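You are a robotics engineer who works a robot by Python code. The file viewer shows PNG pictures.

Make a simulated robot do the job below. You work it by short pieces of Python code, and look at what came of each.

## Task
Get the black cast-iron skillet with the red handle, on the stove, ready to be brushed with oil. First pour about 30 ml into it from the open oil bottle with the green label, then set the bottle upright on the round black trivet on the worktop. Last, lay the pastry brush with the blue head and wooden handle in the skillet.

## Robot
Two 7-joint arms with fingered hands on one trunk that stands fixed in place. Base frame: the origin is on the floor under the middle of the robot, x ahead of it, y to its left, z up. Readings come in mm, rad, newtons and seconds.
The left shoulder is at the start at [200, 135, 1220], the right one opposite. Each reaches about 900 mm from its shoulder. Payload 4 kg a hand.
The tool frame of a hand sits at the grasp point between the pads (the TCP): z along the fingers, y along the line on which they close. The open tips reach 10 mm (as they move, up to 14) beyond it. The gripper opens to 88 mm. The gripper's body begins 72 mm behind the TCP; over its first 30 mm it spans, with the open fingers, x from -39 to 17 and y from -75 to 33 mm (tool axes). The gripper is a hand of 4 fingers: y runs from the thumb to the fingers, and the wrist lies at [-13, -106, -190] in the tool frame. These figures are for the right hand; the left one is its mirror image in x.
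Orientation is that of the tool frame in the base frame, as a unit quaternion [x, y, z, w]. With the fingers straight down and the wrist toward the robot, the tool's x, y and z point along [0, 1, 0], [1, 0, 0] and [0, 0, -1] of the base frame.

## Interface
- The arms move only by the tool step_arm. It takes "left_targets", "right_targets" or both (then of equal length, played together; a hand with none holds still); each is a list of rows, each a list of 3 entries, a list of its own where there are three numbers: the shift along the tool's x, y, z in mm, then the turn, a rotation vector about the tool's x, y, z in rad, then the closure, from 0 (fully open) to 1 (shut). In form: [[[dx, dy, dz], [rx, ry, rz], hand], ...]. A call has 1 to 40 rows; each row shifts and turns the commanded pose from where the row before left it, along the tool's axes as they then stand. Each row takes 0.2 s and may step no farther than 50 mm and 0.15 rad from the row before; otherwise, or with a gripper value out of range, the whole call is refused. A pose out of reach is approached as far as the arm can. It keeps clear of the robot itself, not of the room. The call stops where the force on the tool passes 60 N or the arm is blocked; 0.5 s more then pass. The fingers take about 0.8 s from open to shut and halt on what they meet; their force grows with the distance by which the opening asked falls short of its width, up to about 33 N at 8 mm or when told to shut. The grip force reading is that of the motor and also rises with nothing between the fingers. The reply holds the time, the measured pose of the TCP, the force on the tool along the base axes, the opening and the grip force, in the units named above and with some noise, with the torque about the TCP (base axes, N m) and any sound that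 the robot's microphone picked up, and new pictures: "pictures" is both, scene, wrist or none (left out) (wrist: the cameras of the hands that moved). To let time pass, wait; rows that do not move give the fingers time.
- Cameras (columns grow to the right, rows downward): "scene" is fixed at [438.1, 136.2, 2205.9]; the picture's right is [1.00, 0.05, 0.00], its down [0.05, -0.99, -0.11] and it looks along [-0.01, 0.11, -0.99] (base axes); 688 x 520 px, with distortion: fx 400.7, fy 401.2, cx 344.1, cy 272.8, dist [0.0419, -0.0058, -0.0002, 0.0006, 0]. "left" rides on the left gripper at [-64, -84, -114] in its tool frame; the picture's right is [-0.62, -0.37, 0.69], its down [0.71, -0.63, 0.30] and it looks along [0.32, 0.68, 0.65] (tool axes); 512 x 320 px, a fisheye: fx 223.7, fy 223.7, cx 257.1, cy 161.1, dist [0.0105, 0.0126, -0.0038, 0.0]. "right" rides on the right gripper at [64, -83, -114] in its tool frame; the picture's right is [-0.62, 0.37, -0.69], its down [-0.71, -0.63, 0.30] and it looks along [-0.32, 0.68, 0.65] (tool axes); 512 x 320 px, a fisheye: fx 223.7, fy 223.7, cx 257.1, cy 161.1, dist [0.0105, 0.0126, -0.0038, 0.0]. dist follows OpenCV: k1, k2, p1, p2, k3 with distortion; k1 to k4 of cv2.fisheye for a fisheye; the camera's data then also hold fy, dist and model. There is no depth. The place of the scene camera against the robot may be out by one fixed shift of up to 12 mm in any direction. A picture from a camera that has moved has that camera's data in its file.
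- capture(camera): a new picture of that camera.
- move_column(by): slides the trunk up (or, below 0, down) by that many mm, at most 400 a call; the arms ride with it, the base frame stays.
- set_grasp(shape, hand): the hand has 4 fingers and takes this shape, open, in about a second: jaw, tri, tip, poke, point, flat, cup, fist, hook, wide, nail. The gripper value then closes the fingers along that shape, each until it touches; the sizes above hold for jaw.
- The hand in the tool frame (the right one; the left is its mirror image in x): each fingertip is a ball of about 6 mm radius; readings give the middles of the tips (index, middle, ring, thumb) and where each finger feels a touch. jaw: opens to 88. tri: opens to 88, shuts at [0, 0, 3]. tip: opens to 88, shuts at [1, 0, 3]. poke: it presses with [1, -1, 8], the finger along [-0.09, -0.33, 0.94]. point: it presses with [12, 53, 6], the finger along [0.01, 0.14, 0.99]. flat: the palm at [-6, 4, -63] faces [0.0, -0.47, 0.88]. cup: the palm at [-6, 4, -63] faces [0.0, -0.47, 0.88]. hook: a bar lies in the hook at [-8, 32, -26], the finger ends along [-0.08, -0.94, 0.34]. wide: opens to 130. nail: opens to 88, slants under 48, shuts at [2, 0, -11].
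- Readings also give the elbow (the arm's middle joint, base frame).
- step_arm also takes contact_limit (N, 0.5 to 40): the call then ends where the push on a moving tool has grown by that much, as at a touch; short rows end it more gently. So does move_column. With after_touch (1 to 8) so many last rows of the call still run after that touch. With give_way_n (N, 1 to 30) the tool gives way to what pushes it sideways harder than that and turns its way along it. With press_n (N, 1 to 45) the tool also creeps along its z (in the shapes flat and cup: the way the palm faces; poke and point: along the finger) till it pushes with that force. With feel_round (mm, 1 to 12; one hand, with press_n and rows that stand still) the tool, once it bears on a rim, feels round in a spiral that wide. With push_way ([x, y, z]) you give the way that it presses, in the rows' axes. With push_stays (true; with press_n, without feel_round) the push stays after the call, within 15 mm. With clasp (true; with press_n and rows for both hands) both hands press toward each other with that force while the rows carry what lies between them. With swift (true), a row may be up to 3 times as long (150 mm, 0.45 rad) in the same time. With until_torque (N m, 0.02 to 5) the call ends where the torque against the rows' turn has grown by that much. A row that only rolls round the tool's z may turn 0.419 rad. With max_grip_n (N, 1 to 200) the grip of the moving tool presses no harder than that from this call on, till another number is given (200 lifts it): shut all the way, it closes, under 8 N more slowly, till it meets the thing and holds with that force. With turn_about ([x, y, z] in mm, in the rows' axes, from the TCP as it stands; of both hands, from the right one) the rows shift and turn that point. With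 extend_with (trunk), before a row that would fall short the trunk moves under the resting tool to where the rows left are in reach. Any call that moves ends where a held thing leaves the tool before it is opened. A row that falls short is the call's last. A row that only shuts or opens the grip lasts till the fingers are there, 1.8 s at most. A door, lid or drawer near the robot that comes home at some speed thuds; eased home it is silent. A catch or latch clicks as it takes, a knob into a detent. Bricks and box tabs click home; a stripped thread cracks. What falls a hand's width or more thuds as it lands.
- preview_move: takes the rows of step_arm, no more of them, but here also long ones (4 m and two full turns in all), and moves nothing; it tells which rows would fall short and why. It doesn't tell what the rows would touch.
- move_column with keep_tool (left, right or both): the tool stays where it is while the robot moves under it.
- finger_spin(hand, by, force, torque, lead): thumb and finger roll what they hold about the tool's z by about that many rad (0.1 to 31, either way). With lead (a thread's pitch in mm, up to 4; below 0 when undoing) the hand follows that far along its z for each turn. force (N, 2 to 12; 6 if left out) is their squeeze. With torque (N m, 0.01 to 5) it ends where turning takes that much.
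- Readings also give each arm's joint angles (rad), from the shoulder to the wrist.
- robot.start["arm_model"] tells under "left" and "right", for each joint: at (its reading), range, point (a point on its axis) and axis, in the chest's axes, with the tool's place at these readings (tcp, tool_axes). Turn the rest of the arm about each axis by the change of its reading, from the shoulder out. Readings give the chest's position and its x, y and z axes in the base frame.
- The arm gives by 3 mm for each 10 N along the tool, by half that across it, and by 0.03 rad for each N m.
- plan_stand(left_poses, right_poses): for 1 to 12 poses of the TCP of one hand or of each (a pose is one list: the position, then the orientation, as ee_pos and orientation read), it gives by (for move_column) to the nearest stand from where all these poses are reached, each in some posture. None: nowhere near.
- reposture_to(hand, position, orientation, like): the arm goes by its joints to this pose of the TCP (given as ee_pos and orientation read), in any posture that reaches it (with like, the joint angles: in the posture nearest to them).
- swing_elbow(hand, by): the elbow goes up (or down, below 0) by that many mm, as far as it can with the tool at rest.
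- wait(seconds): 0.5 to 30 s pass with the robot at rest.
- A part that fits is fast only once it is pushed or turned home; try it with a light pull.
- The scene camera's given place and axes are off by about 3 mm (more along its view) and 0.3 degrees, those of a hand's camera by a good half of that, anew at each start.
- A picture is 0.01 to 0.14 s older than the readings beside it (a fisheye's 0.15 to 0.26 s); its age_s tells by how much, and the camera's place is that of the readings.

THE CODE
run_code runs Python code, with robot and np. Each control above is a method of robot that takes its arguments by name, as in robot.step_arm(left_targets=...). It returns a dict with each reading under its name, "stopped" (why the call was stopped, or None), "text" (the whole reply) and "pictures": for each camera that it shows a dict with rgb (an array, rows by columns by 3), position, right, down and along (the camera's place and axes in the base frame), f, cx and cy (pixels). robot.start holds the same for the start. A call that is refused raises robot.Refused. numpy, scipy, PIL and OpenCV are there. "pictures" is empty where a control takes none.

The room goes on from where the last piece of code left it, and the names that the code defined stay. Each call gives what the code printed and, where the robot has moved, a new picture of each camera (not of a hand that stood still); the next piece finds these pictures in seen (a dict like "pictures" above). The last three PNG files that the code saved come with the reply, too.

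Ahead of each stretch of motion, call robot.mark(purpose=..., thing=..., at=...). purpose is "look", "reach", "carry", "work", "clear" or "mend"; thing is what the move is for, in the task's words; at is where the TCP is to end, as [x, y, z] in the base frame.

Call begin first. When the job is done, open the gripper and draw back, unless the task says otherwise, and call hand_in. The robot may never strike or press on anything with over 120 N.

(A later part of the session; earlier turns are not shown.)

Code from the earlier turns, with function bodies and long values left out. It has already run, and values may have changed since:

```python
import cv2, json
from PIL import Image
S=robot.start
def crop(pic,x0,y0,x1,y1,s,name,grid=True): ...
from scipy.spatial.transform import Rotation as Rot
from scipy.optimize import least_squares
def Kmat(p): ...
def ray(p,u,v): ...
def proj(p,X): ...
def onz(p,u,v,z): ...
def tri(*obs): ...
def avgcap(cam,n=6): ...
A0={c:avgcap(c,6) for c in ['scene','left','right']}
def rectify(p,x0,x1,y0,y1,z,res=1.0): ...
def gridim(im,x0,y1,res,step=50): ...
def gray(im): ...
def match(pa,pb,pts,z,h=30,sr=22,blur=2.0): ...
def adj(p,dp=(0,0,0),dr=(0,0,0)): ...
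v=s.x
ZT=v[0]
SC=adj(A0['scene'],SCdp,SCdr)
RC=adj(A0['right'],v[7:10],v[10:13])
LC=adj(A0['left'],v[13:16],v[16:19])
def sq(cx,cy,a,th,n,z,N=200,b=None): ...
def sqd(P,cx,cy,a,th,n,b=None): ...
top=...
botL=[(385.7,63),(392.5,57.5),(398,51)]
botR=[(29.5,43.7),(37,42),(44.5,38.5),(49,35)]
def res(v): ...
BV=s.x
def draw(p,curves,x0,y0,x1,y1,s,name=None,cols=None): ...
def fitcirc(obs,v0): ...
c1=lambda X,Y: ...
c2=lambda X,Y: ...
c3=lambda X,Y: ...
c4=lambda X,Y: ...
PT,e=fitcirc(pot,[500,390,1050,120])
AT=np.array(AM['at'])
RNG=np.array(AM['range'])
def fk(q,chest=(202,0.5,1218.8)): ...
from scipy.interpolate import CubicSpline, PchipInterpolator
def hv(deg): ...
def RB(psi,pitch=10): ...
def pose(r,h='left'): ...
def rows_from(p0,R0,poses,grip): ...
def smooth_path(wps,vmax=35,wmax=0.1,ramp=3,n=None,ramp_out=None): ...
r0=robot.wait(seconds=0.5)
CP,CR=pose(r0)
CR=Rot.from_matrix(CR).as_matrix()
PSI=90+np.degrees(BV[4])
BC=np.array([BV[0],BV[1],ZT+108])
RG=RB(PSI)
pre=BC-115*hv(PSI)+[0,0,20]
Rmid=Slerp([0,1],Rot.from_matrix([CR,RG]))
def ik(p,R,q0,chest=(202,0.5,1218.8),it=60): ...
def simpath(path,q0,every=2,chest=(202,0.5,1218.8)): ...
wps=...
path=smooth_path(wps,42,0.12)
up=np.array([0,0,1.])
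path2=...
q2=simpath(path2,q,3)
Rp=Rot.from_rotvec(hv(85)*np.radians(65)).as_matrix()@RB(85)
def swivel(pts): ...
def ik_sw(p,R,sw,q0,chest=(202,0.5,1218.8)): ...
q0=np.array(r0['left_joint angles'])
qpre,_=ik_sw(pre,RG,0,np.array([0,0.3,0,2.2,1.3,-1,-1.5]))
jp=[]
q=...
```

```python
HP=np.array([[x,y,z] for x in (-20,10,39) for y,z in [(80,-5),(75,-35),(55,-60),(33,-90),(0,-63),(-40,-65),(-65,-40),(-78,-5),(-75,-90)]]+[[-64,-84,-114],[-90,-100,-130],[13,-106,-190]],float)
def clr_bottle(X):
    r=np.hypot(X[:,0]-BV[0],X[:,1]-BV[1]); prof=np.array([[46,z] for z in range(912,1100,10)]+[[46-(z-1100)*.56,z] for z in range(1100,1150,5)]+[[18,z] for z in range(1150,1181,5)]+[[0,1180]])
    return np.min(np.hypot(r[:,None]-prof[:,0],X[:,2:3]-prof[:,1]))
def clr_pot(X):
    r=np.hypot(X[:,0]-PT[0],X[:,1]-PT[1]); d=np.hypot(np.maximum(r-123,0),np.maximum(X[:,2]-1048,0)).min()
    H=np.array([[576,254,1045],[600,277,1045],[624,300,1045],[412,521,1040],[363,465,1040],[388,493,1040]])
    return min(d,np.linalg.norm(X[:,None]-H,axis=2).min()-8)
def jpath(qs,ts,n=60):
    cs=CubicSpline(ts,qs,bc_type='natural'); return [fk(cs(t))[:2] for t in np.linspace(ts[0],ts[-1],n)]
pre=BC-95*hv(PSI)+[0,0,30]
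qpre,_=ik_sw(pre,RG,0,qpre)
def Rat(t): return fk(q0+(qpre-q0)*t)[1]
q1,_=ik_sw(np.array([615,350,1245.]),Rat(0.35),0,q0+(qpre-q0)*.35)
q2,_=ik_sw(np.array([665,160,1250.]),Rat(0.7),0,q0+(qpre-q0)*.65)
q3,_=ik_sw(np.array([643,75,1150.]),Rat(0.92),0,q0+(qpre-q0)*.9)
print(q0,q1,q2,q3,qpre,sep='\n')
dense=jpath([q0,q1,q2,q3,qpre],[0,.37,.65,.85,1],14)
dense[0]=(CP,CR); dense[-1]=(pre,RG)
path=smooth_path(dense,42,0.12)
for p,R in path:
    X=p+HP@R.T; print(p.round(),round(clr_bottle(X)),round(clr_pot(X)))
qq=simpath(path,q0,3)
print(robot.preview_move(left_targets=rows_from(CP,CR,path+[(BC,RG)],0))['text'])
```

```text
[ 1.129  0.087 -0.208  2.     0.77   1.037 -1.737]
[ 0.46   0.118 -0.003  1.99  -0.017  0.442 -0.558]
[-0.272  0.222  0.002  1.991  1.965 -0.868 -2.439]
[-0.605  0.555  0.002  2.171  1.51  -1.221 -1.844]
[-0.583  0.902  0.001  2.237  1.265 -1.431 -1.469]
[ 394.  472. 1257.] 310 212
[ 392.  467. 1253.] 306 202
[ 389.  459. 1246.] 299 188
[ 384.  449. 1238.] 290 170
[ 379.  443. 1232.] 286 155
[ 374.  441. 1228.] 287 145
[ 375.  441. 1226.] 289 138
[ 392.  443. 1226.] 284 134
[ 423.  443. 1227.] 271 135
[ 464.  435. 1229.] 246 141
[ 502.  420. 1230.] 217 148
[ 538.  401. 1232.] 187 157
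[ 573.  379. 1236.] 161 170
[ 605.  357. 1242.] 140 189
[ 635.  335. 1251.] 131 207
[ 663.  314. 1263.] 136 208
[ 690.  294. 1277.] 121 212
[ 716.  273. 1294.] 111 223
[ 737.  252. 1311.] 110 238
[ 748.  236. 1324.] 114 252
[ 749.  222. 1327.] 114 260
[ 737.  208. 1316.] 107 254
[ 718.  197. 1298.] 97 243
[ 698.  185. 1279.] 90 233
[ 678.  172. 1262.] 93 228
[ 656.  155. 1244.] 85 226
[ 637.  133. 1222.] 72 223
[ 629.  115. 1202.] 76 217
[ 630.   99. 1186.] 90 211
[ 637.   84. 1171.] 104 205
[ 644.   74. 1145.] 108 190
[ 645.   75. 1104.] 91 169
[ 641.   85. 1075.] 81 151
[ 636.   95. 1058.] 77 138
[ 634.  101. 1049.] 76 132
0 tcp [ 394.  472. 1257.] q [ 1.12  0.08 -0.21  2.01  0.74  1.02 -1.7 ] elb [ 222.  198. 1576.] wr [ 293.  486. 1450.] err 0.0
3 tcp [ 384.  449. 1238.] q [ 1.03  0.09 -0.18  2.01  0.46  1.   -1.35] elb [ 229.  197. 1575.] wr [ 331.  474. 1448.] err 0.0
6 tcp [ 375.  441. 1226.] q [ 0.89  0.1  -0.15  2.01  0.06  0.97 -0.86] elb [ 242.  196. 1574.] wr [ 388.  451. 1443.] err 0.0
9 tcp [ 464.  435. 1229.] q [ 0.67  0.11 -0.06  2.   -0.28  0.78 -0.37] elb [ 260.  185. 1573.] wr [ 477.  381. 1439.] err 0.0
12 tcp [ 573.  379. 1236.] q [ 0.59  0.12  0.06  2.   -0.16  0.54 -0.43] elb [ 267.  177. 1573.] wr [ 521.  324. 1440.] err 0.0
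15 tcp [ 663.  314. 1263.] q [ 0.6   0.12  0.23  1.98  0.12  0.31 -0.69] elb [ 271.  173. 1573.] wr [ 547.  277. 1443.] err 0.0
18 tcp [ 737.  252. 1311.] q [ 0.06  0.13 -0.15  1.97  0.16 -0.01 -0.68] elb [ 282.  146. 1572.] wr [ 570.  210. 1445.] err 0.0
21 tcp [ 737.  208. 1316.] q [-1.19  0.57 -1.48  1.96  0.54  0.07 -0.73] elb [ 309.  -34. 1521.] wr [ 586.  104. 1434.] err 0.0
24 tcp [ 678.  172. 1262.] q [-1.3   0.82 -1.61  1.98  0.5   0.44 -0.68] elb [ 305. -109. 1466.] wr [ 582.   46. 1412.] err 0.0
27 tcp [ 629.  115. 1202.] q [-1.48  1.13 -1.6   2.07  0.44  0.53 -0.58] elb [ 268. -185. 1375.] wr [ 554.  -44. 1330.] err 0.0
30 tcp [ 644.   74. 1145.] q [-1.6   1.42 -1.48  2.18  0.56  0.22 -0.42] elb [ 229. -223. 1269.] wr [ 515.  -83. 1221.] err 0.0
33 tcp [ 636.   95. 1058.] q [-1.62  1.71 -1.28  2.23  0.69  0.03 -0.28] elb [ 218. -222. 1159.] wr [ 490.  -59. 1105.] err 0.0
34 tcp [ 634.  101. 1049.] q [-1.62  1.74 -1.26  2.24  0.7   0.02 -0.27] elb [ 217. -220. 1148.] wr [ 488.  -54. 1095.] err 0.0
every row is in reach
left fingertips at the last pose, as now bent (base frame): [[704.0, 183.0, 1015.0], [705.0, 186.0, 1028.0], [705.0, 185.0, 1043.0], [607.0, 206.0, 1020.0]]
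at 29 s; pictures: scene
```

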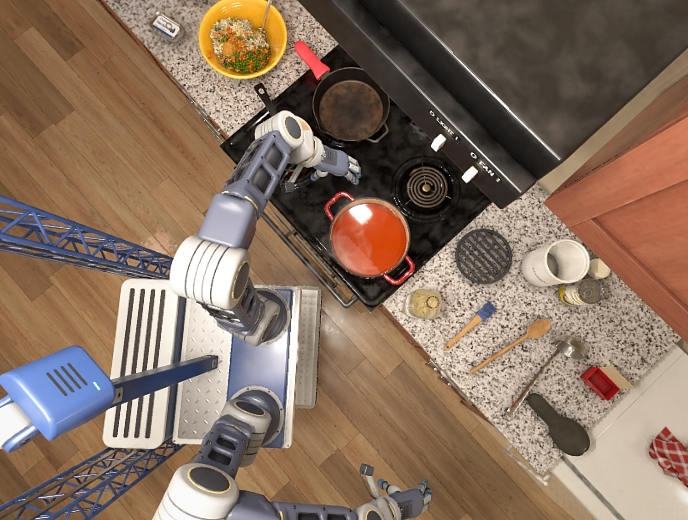

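```python
def bez(qa,c1,c2,qb,t):
    t=np.asarray(t)[:,None]; return (1-t)**3*qa+3*(1-t)**2*t*c1+3*(1-t)*t**2*c2+t**3*qb
TT=np.linspace(0,1,25)
def cost(v):
    c1=q0+(qpre-q0)/3; c2=q0+2*(qpre-q0)/3; c1=c1.copy(); c2=c2.copy()
    c1[[0,1,3,5]]+=v[:4]; c2[[0,1,3,5]]+=v[4:]
    Q=bez(q0,c1,c2,qpre,TT); r=[]; P=[]
    for q in Q:
        p,R,pts,_=fk(q); X=np.vstack([p+HP@R.T,p]); P.append(p)
        r+=[max(0,68-clr_bottle(X))*.3,max(0,90-clr_pot(X))*.3,max(0,1030-p[2])*.3]
    P=np.array(P); r+=list(np.linalg.norm(np.diff(P,axis=0),axis=1)*.08)+list(v*1.0)
    return np.array(r),Q
s=least_squares(lambda v:cost(v)[0],np.array([-.2,-.4,0,0,-.4,-.4,0,0]),diff_step=1e-2,max_nfev=60); print(s.x)
Q=cost(s.x)[1]; dense=[fk(q)[:2] for q in Q[::2]]; dense[0]=(CP,CR); dense[-1]=(pre,RG)
path=smooth_path(dense,44,0.12,ramp=2,ramp_out=3)
for p,R in path:
    X=p+HP@R.T; print(p.round(),round(clr_bottle(X)),round(clr_pot(X)))
print(Q[::4].round(2))
qq=simpath(path,q0,3)
print(robot.preview_move(left_targets=rows_from(CP,CR,path+[(BC,RG)],0))['text'])
```

```text
[ 0.35  -0.816  0.41   0.583 -0.771 -1.084  0.544  0.314]
[ 401.  463. 1264.] 301 222
[ 415.  439. 1271.] 278 227
[ 437.  404. 1276.] 240 227
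[ 462.  369. 1275.] 202 223
[ 485.  333. 1272.] 164 217
[ 507.  297. 1265.] 128 209
[ 527.  260. 1256.] 99 199
[ 545.  223. 1245.] 79 191
[ 562.  187. 1232.] 70 186
[ 578.  151. 1215.] 67 184
[ 593.  120. 1197.] 75 184
[ 605.  100. 1179.] 90 181
[ 615.   86. 1163.] 102 179
[ 622.   78. 1145.] 103 176
[ 629.   75. 1127.] 96 170
[ 633.   77. 1107.] 88 162
[ 635.   84. 1085.] 80 151
[ 635.   92. 1067.] 77 141
[ 634.   98. 1055.] 76 135
[ 634.  101. 1049.] 76 132
[[ 1.13  0.09 -0.21  2.    0.77  1.04 -1.74]
 [ 0.91 -0.14 -0.17  2.22  0.85  0.85 -1.69]
 [ 0.54 -0.24 -0.14  2.38  0.93  0.54 -1.65]
 [ 0.12 -0.22 -0.1   2.48  1.02  0.14 -1.6 ]
 [-0.28 -0.03 -0.07  2.49  1.1  -0.34 -1.56]
 [-0.54  0.33 -0.03  2.41  1.18 -0.87 -1.51]
 [-0.58  0.9   0.    2.24  1.26 -1.43 -1.47]]
0 tcp [ 401.  463. 1264.] q [ 1.12  0.05 -0.2   2.04  0.78  1.02 -1.73] elb [ 218.  188. 1577.] wr [ 292.  475. 1452.] err 0.0
3 tcp [ 462.  369. 1275.] q [ 0.98 -0.16 -0.06  2.25  0.89  0.82 -1.7 ] elb [ 187.  119. 1581.] wr [ 338.  374. 1455.] err 0.0
6 tcp [ 527.  260. 1256.] q [ 0.79 -0.25  0.17  2.42  1.08  0.52 -1.75] elb [ 166.   92. 1577.] wr [ 395.  263. 1430.] err 0.0
9 tcp [ 578.  151. 1215.] q [ 0.01 -0.14  0.03  2.49  0.97 -0.1  -1.49] elb [ 187.  134. 1581.] wr [ 440.  131. 1382.] err 0.0
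12 tcp [ 615.   86. 1163.] q [-0.11  0.21  0.36  2.45  1.17 -0.78 -1.58] elb [ 307.  111. 1565.] wr [ 465.   12. 1302.] err 0.0
15 tcp [ 633.   77. 1107.] q [-0.29  0.6   0.33  2.35  1.19 -1.3  -1.56] elb [ 419.   57. 1498.] wr [ 480.  -47. 1200.] err 0.0
18 tcp [ 634.   98. 1055.] q [-0.39  0.88  0.22  2.25  1.2  -1.56 -1.53] elb [ 477.   14. 1420.] wr [ 487.  -55. 1106.] err 0.0
19 tcp [ 634.  101. 1049.] q [-0.4   0.92  0.21  2.24  1.21 -1.59 -1.52] elb [ 482.    9. 1410.] wr [ 488.  -54. 1095.] err 0.0
every row is in reach
left fingertips at the last pose, as now bent (base frame): [[703.0, 182.0, 1014.0], [705.0, 185.0, 1028.0], [705.0, 185.0, 1042.0], [607.0, 205.0, 1019.0]]
at 29 s; pictures: scene
```

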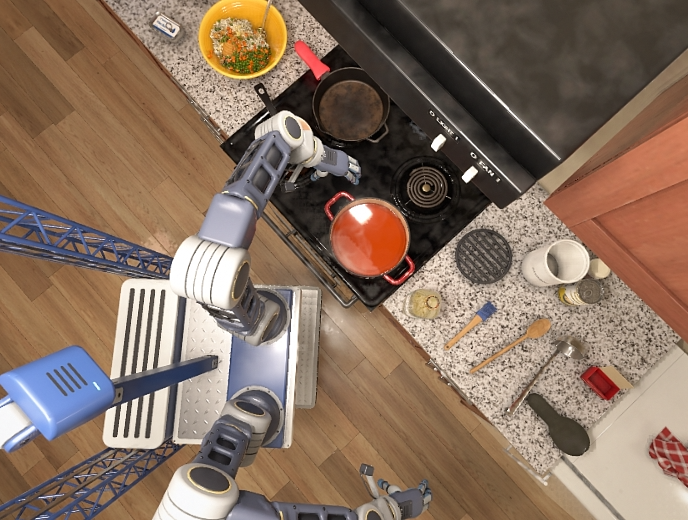

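```python
def brief(r,h='left'):
    print({k:v for k,v in r.items() if (k.startswith(h) or k in('stopped','clock','chest position') or 'sound' in k)})
def go(path,grip,pictures='none',**kw):
    global CP,CR,last
    rows=rows_from(CP,CR,path,grip)
    r=robot.step_arm(left_targets=rows,pictures=pictures,**kw); last=r
    p,R=pose(r)
    if r['stopped'] is None: CP,CR=np.array(path[-1][0],float),np.array(path[-1][1])
    else: CP,CR=p,R; print('STOPPED',r['stopped'])
    return r
def err(r):
    p,R=pose(r); print('pos',p,'err',(p-CP).round(1),'rot err',Rot.from_matrix(R@CR.T).as_rotvec().round(4))
robot.mark(purpose='reach',thing='open oil bottle with the green label',at=[float(a) for a in BC])
r=robot.set_grasp(shape='wide',hand='left')
r=go(path,0); print(r['text']); err(r)
A1={c:avgcap(c,4) for c in ['scene','left']}
crop(A1['left'],0,0,512,320,2,'a.png')
crop(A1['scene'],200,20,420,240,4,'b.png')
```

```text
clock: 35.5
left_ee_pos: [631.8, 99.6, 1049.9]
left_orientation: [0.603, 0.472, 0.504, -0.4]
left_ft_force: [-0.2, -0.1, 0.0]
left_wrist_torque: [0.02, 0.0, 0.01]
left_grip_width: 128.6
left_grasp_force: 0.1
left_shape: wide
left_fingertips: [[-4.7, 71.5, -12.7], [9.0, 71.2, -10.4], [22.8, 72.0, -13.9], [0.1, -71.9, -13.3]]
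left_joint angles: [-0.548, 0.897, 0.042, 2.243, 1.257, -1.459, -1.48]
left_elbow: [459.4, -25.1, 1415.6]
right_ee_pos: [586.7, -234.1, 1213.7]
right_orientation: [0.707, 0.707, -0.001, 0.0]
right_ft_force: [0.2, -0.6, -0.5]
right_wrist_torque: [-0.03, -0.03, 0.0]
right_grip_width: 87.7
right_grasp_force: 0.1
right_shape: jaw
right_fingertips: [[5.4, 49.0, 1.6], [-9.3, 49.8, 3.4], [-23.7, 49.8, 0.2], [0.3, -50.5, 1.0]]
right_joint angles: [0.344, -0.014, -0.033, 2.281, 0.716, 0.344, -0.993]
right_elbow: [226.6, -146.9, 1580.6]
left joints allow a turn about the tool's z of: [1.047, -5.236]
trunk travel left (down, up): [-675.0, 95.0]
chest position: [201.6, -0.1, 1219.8]
chest axes: [[1.0, 0.0, -0.0013], [0.0, 1.0, 0.0003], [0.0013, -0.0003, 1.0]]
pos [ 631.8   99.6 1049.9] err [-2.3 -1.   0.6] rot err [ 0.003  0.006 -0.   ]
at 36 s; pictures: scene, left, a.png, b.png
```

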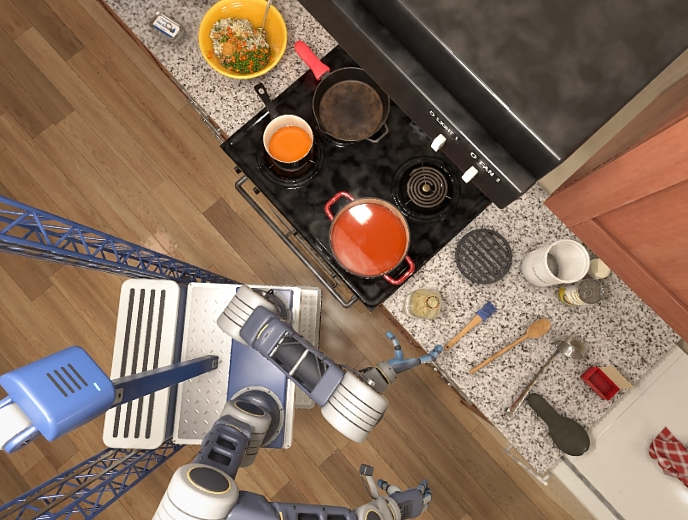

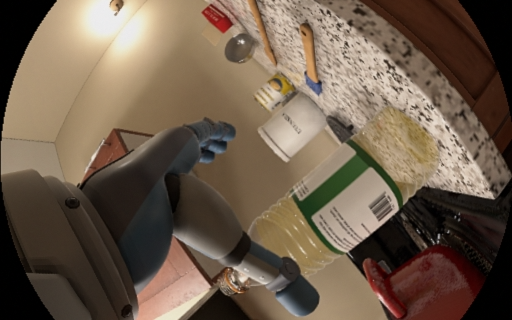

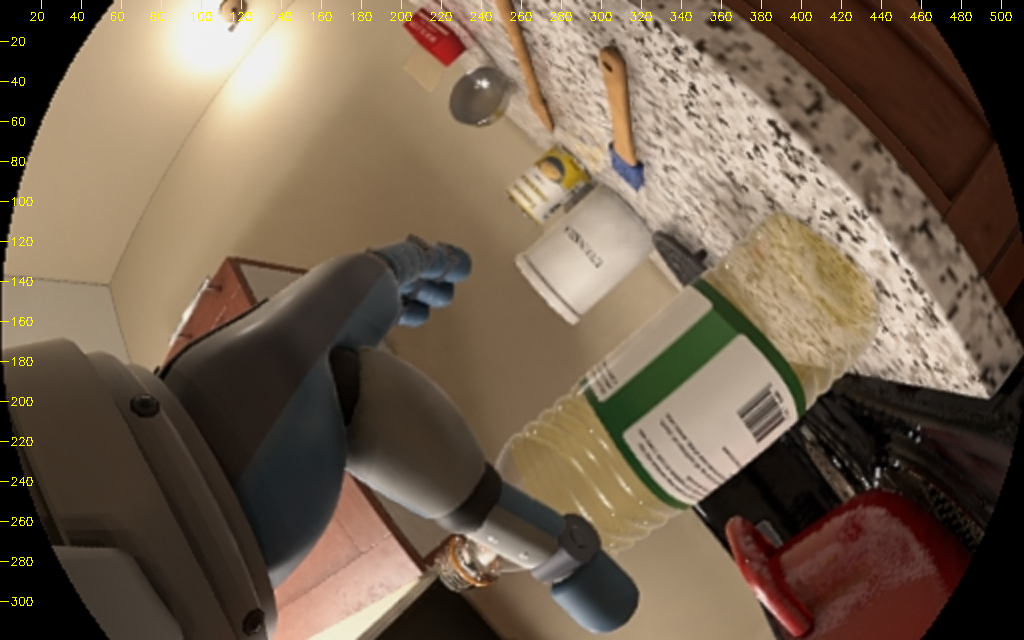

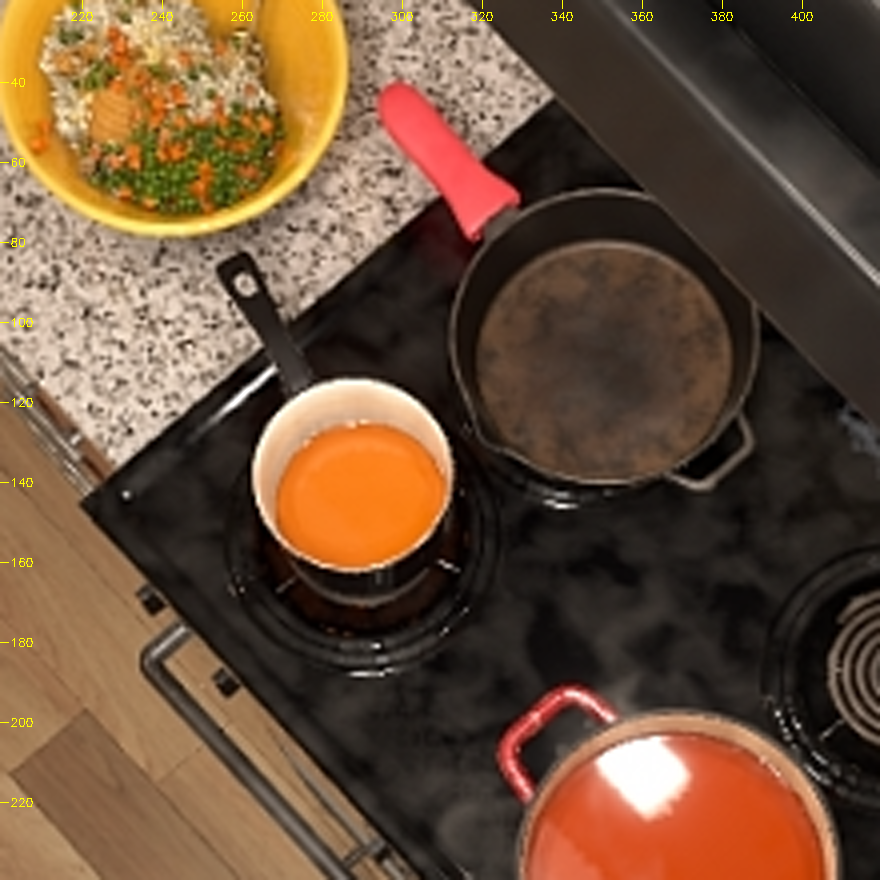

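```python
RL0=pose(S)[1]
Ldp_t=RL0.T@v[13:16]; Ldr_t=RL0.T@v[16:19]
def camR(p): return np.stack([p['right'],p['down'],p['along']],1)
C0=camR(A0['left'])
def adjL(p,dp=None,dr=None):
    dp=Ldp_t if dp is None else dp; dr=Ldr_t if dr is None else dr
    Rt=camR(p)@C0.T@RL0
    return adj(p,Rt@dp,Rt@dr)
L1=adjL(A1['left'])
cx,cy,a,b,th,n,z1,z0,zm=BV
cur=[sq(cx,cy,a,th,n,z,b=b) for z in (ZT,z0,z1,1090)]+[sq(cx,cy,15,0,2,zm),np.array([[759.5,71,919.4]]),np.array([[899.6,208.9,922]])]
draw(L1,cur,200,10,460,320,4,'a.png')
crop(A1['left'],200,160,360,320,7,'b.png')
crop(A1['left'],280,80,460,270,6,'c.png')
print('burner FL',onz(SC,290,155,925))
for z in (1000,1020,1040,1060): print(z,onz(SC,287.8,137.7,z),np.linalg.norm(onz(SC,263,138,z)-onz(SC,312.5,138,z))/2, onz(SC,257.5,84,z+10))
```

```text
burner FL [228.763 671.652 925.   ]
1000 [ 230.691  695.911 1000.   ] 77.41334740501567 [ 127.355  860.98  1010.   ]
1020 [ 234.075  686.636 1020.   ] 76.1270372714723 [ 132.498  848.861 1030.   ]
1040 [ 237.459  677.361 1040.   ] 74.84072713792894 [ 137.642  836.742 1050.   ]
1060 [ 240.843  668.085 1060.   ] 73.55441700438557 [ 142.786  824.623 1070.   ]
at 36 s; pictures: a.png, b.png, c.png
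```

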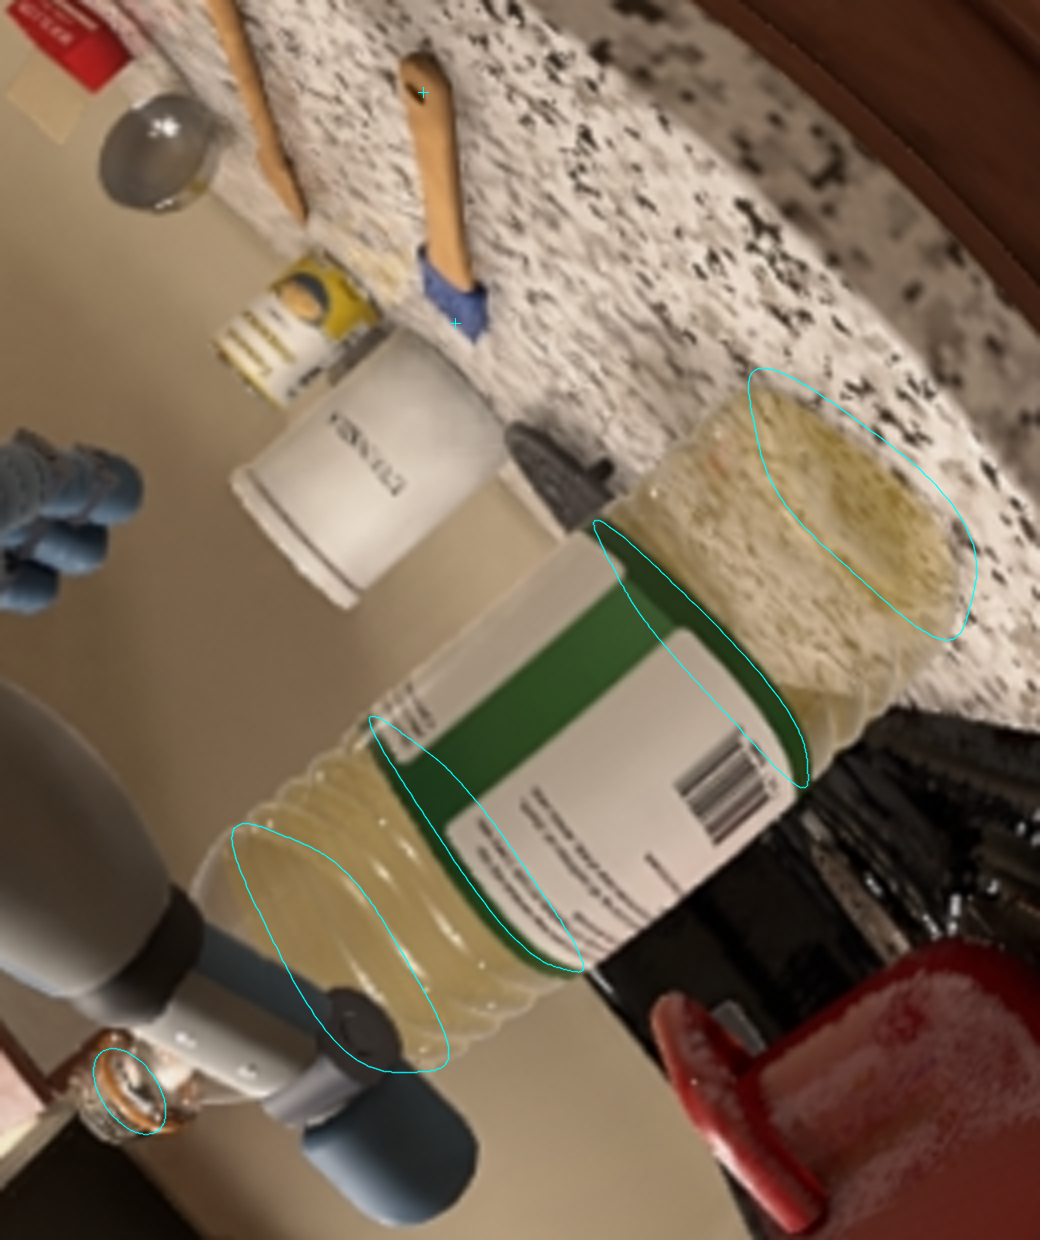

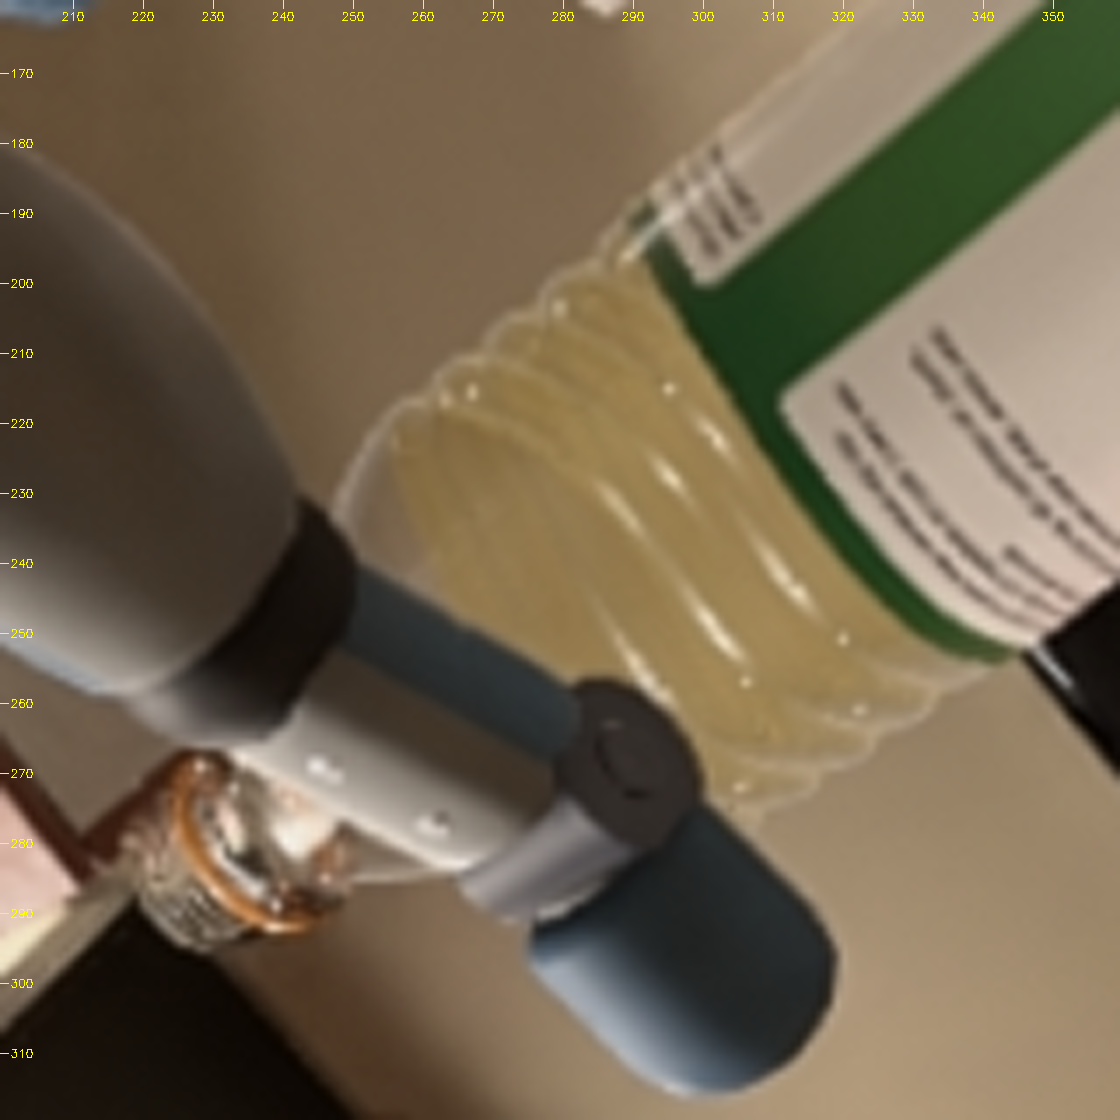

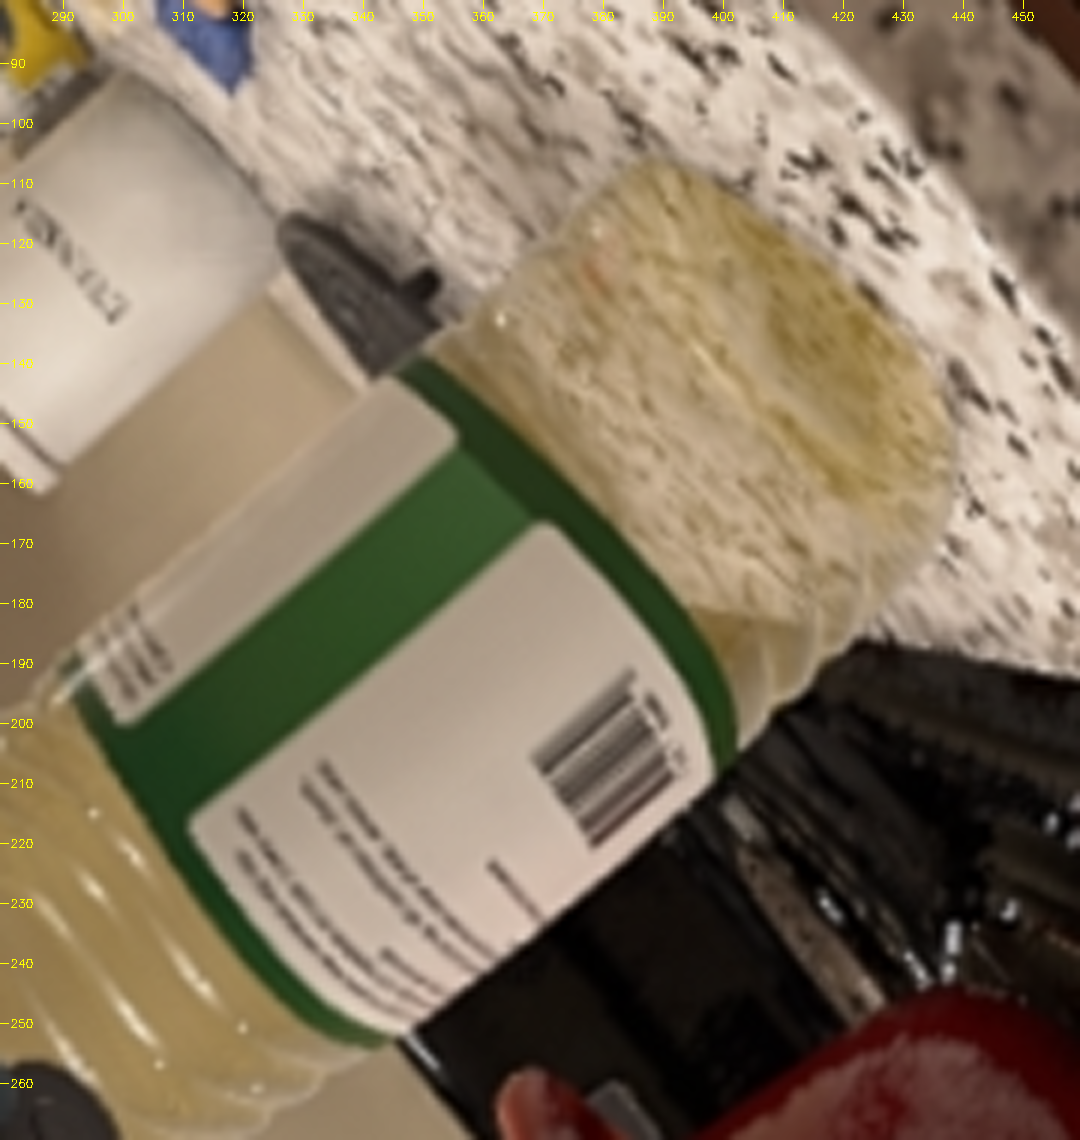

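```python
cb=lambda X,Y:(200+X/7-.5,160+Y/7-.5); cc=lambda X,Y:(280+X/6-.5,80+Y/6-.5)
top1=[cb(*p) for p in [(645,260),(700,345),(760,435),(830,535),(900,620),(960,655)]]
bot1=[cc(*p) for p in [(420,358),(500,425),(600,520),(680,610),(725,690),(737,740)]]
mo1=[cb(*p) for p in [(125,855),(140,905),(180,945),(215,952)]]
def pixd(p,curve,uv): return np.min(np.linalg.norm(proj(p,curve)-uv,axis=1))
def res(w):
    cx,cy,a,th,n,z1,z0,zm,rm=w
    T=sq(cx,cy,a,th,n,z1,1500); B=sq(cx,cy,a,th,n,z0,1500); M=sq(cx,cy,rm,0,2,zm,600)
    r=[pixd(LC,T,p) for p in top]+[pixd(LC,B,p) for p in botL]+[pixd(RC,B,p) for p in botR]+[pixd(L1,T,p) for p in top1]+[pixd(L1,B,p) for p in bot1]+[pixd(L1,M,p) for p in mo1]
    r+=list(proj(SC,[cx,cy,zm])[0]-[432.3,301.7])+[(rm-16)/1.5]
    return np.array(r)
s=least_squares(res,[656.4,193,39.3,-.237,3.4,1043.8,969.4,1185,16],diff_step=1e-4,x_scale=[1,1,1,.02,.3,1,1,1,1]); print(s.x,s.fun.round(1)); B2=s.x
print('hole',tri((SC,447,346.2),(RC,96.8,63.2),(L1,303.8,32.7)))
for z in (919,924,929,934):
    c=onz(SC,483.3,255.8,z); print(z,c,np.linalg.norm(onz(SC,455,255.8,z)-onz(SC,511.7,255.8,z))/2)
cur=[sq(*onz(SC,483.3,255.8,z)[:2],90,0,2,z) for z in (920,930)]
draw(L1,cur,300,90,380,160,12,'a.png',cols=[(0,255,255),(255,0,255)])
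draw(LC,cur,265,45,335,115,12,'b.png',cols=[(0,255,255),(255,0,255)])
```

```text
[ 655.506  193.011   39.347   -0.246    3.558 1045.831  969.197 1184.112   15.203] [ 0.7  0.7  0.1  0.5  0.6  0.4  0.6  0.1  0.2  0.7  0.5  0.7  0.7  0.3  0.5  0.7  0.3  0.   0.4  0.4  0.1  0.8  0.4  0.2  0.   0.3  0.   0.4  0.1  0.2  0.2
  0.5  0.2  0.4  0.4  0.1  1.1  0.6  0.3 -0.5]
hole (array([759.2,  70.4, 920.7]), [np.float64(0.7), np.float64(0.3), np.float64(0.7)])
919 [871.551 363.707 919.   ] 90.41663170847578
924 [869.849 362.827 924.   ] 90.0647201175097
929 [868.148 361.948 929.   ] 89.71280852654367
934 [866.446 361.068 934.   ] 89.3608969355777
at 36 s; pictures: a.png, b.png
```

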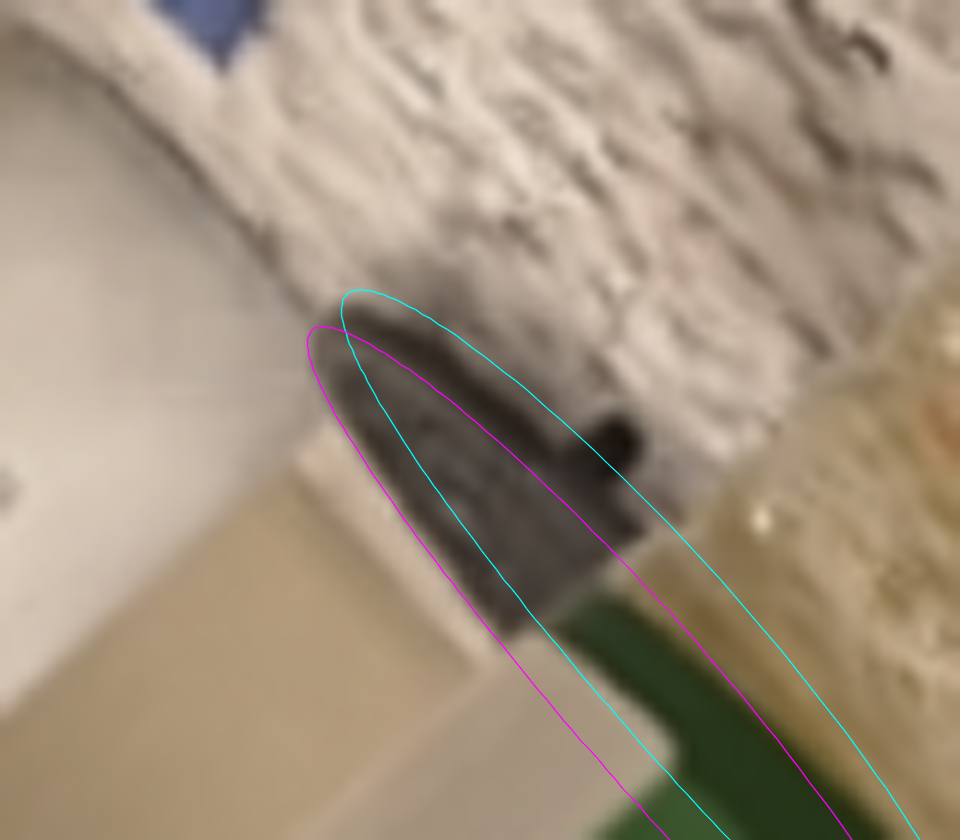

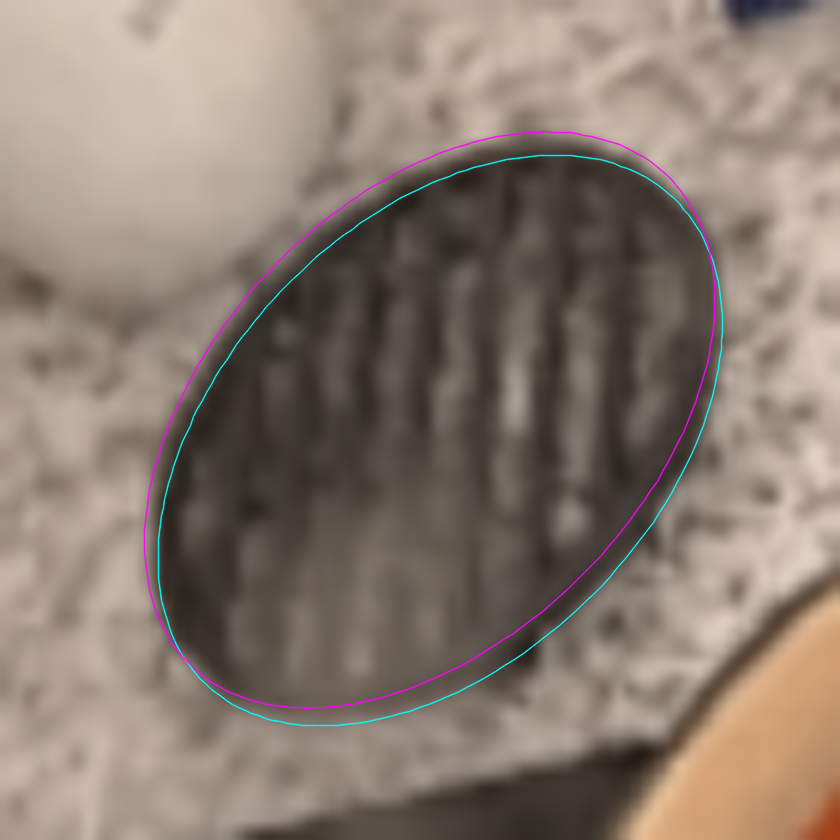

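```python
PSI=90+np.degrees(B2[3]); RG=RB(PSI); ZB=913.0
BC=np.array([B2[0],B2[1],1017.])+2*hv(PSI)
robot.mark(purpose='reach',thing='open oil bottle with the green label',at=[float(a) for a in BC])
near=BC-20*hv(PSI)+up*3
r=go(smooth_path([(CP,CR),(near,RG)],26,0.1,ramp=1,ramp_out=1),0); err(r); print(r['left_ft_force'])
r=go(smooth_path([(CP,CR),(BC,RG)],5,0.1,ramp=0),0,pictures='wrist',contact_limit=2.5); err(r); brief(r)
Lg=adjL(r['pictures']['left'])
cx,cy,a,th,n,z1,z0,zm,rm=B2
cur=[sq(cx,cy,a,th,n,z) for z in (ZB,z0,z1,1092)]+[sq(cx,cy,rm,0,2,zm)]
draw(Lg,cur,0,0,512,320,2,'a.png')
```

```text
pos [ 650.   175.4 1019.8] err [-1.1 -0.2 -0.2] rot err [0.004 0.004 0.002]
[0.0, -1.0, 0.0]
pos [ 655.8  194.2 1018.2] err [-0.2 -0.8  1.2] rot err [ 0.004  0.006 -0.   ]
{'stopped': None, 'clock': 38.3, 'left_ee_pos': [655.8, 194.2, 1018.2], 'left_orientation': [0.605, 0.469, 0.506, -0.398], 'left_ft_force': [-0.2, -0.8, -0.3], 'left_wrist_torque': [0.02, 0.01, 0.02], 'left_grip_width': 128.6, 'left_grasp_force': 0.0, 'left_shape': 'wide', 'left_fingertips': [[-4.7, 71.5, -12.7], [9.0, 71.2, -10.4], [22.8, 72.0, -13.9], [0.1, -71.9, -13.3]], 'left_joint angles': [-0.387, 0.998, -0.094, 2.269, 0.983, -1.431, -1.321], 'left_elbow': [504.2, 16.9, 1384.5], "left joints allow a turn about the tool's z of": [1.047, -4.887], 'chest position': [201.4, 0.6, 1219.6]}
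at 38 s; pictures: scene, left, a.png
```

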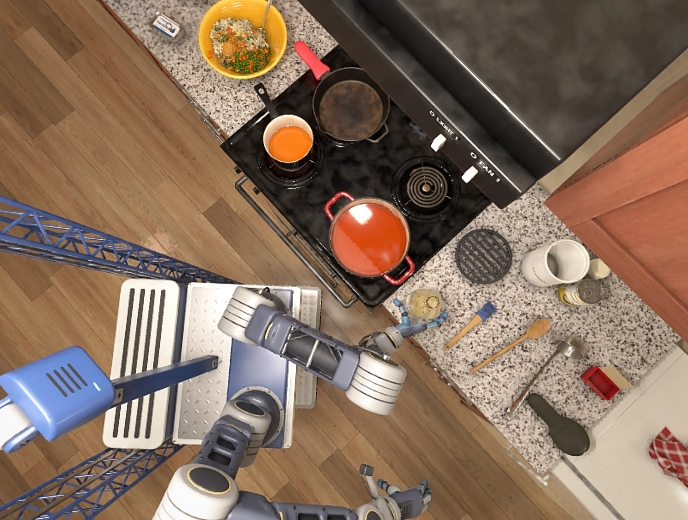

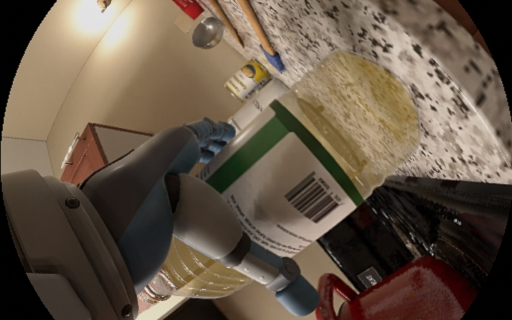

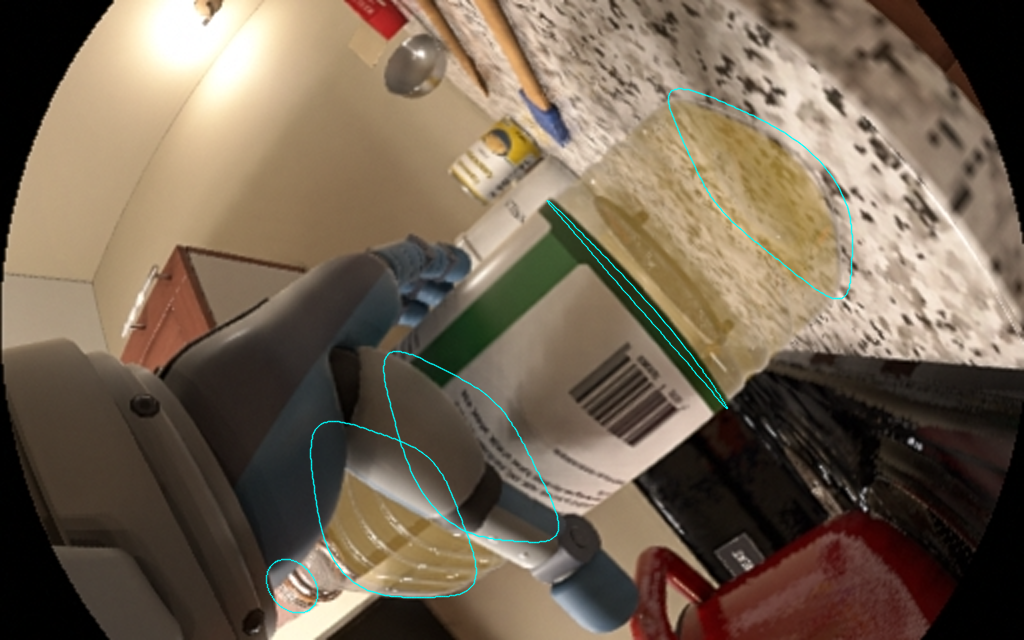

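```python
r=go([(CP,CR)]*5,[0.2,0.33,0.42,0.6,1.0],pictures='wrist'); err(r); print(r['text'])
Lg2=adjL(robot.capture(camera='left')['pictures']['left'])
draw(Lg2,cur,0,0,512,320,2,'a.png')
```

```text
pos [ 654.8  193.5 1018. ] err [-1.2 -1.5  1. ] rot err [ 0.     0.004 -0.001]
clock: 41.6
left_ee_pos: [654.8, 193.5, 1018.0]
left_orientation: [0.605, 0.47, 0.506, -0.396]
left_ft_force: [1.2, -2.0, 0.4]
left_mean force: [0.84, -1.19, 0.19]
left_wrist_torque: [-0.05, -0.02, -0.01]
left_grip_width: 75.2
left_grasp_force: 33.5
left_shape: wide
left_fingertips: [[-4.8, 44.1, 3.6], [9.1, 42.1, 4.2], [22.8, 42.8, 0.7], [-0.1, -39.9, 3.1]]
left_touch: [[-5.7, 38.8, -19.0], [8.8, 39.0, 3.1], [22.8, 39.1, -0.5], [-1.7, -32.6, -22.5]]
left_joint angles: [-0.387, 0.998, -0.093, 2.269, 0.983, -1.431, -1.321]
left_elbow: [504.2, 16.9, 1384.5]
right_ee_pos: [587.4, -234.5, 1213.1]
right_orientation: [0.707, 0.707, -0.001, 0.0]
right_ft_force: [-0.7, -0.8, 0.6]
right_mean force: [-0.26, -0.05, 0.14]
right_wrist_torque: [-0.05, 0.01, -0.01]
right_grip_width: 87.7
right_grasp_force: 0.0
right_shape: jaw
right_fingertips: [[5.4, 49.0, 1.6], [-9.3, 49.8, 3.4], [-23.7, 49.8, 0.2], [0.3, -50.5, 1.0]]
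right_joint angles: [0.344, -0.014, -0.033, 2.283, 0.721, 0.342, -0.998]
right_elbow: [230.7, -148.8, 1580.8]
left joints allow a turn about the tool's z of: [1.047, -4.887]
trunk travel left (down, up): [-675.0, 95.0]
chest position: [201.5, 0.5, 1219.6]
chest axes: [[1.0, 0.0, -0.0015], [0.0, 1.0, 0.0003], [0.0015, -0.0003, 1.0]]
at 42 s; pictures: scene, left, a.png
```

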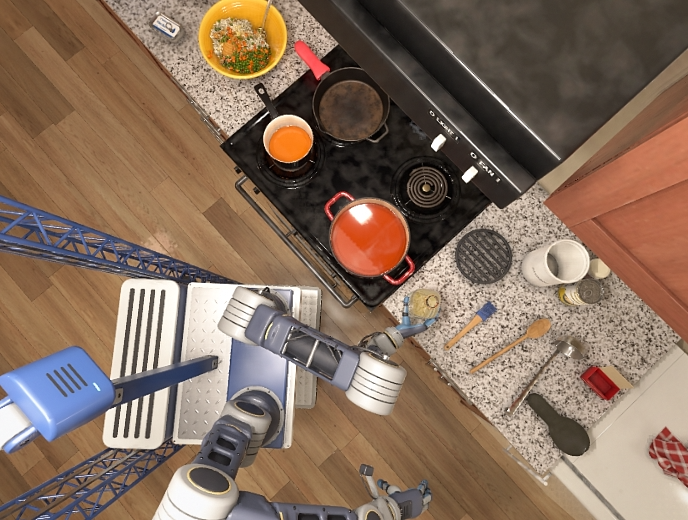

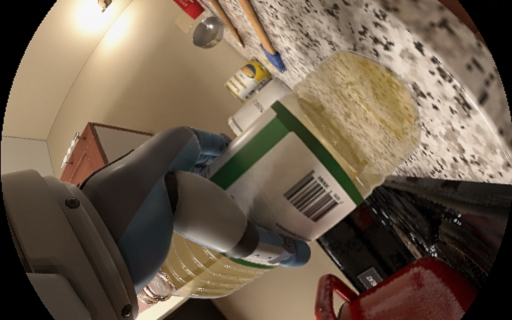

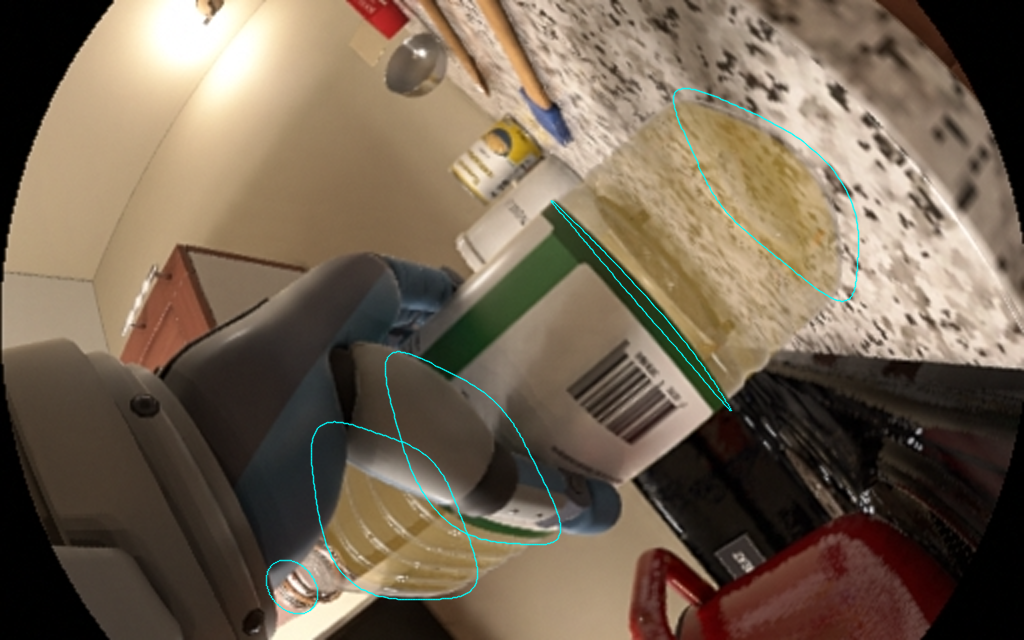

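```python
pg,Rg=pose(last)
e1=hv(PSI); e3=up.copy(); e2=np.cross(e1,e3)
Bw=np.stack([e1,e2,e3],1)   # bottle axes (e1 forward, e2 right, e3 up)
Bt=Rg.T@Bw; bt=Rg.T@(np.array([B2[0],B2[1],ZB])+e2*0.7-pg); HB=B2[7]-ZB
print(Bt,bt,HB)
ref=avgcap('left',3)
robot.mark(purpose='carry',thing='open oil bottle with the green label',at=[560.,745.,1060.])
r=go(smooth_path([(CP,CR),(CP+up*40,CR)],14,0.1,ramp=1,ramp_out=1),1.0); err(r); brief(r)
now=avgcap('left',3)
im=np.hstack([ref['rgb'],now['rgb']]); Image.fromarray(cv2.resize(im,None,fx=1.6,fy=1.6,interpolation=cv2.INTER_CUBIC)).save('a.png')
def shiftof(a,b,box,sr=12):
    x0,y0,x1,y1=box; A=gray(a)[y0:y1,x0:x1]; Bq=gray(b)[max(y0-sr,0):y1+sr,x0-sr:x1+sr]
    m=cv2.matchTemplate(Bq,A,cv2.TM_CCOEFF_NORMED); _,mx,_,(i,j)=cv2.minMaxLoc(m)
    try: di=0.5*(m[j,i-1]-m[j,i+1])/(m[j,i-1]-2*m[j,i]+m[j,i+1]); dj=0.5*(m[j-1,i]-m[j+1,i])/(m[j-1,i]-2*m[j,i]+m[j+1,i])
    except Exception: di=dj=0
    return np.round([i+di-sr,j+dj-sr,mx],2)
print(shiftof(ref['rgb'],now['rgb'],(282,168,345,225)),shiftof(ref['rgb'],now['rgb'],(265,110,305,150)))
```

```text
[[ 0.174  0.004  0.985]
 [-0.001  1.    -0.004]
 [ 0.985  0.001 -0.174]] [-103.443    1.874   17.985] 271.11249886807445
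pos [ 655.6  194.5 1056.7] err [-0.4 -0.5 -0.3] rot err [0.002 0.004 0.001]
{'stopped': None, 'clock': 42.9, 'left_ee_pos': [655.6, 194.5, 1056.7], 'left_orientation': [0.604, 0.47, 0.506, -0.397], 'left_ft_force': [-1.2, -0.1, -8.0], 'left_wrist_torque': [0.02, 0.04, -0.01], 'left_grip_width': 74.2, 'left_grasp_force': 32.8, 'left_shape': 'wide', 'left_fingertips': [[-5.0, 42.4, 2.2], [9.1, 42.1, 4.2], [23.1, 42.0, 0.0], [-1.8, -39.4, 3.8]], 'left_touch': [[-6.4, 38.7, -19.4], [9.1, 39.0, 3.9], [22.3, 38.6, -0.2], [-2.8, -33.5, -24.3]], 'left_joint angles': [-0.398, 0.876, -0.108, 2.321, 0.986, -1.391, -1.379], 'left_elbow': [480.1, 23.8, 1423.9], "left joints allow a turn about the tool's z of": [1.047, -5.061], 'chest position': [201.6, 0.6, 1219.5]}
[ 2.22 -3.95  0.95] [-0.49 -2.82  0.97]
at 43 s; pictures: scene, left, a.png
```

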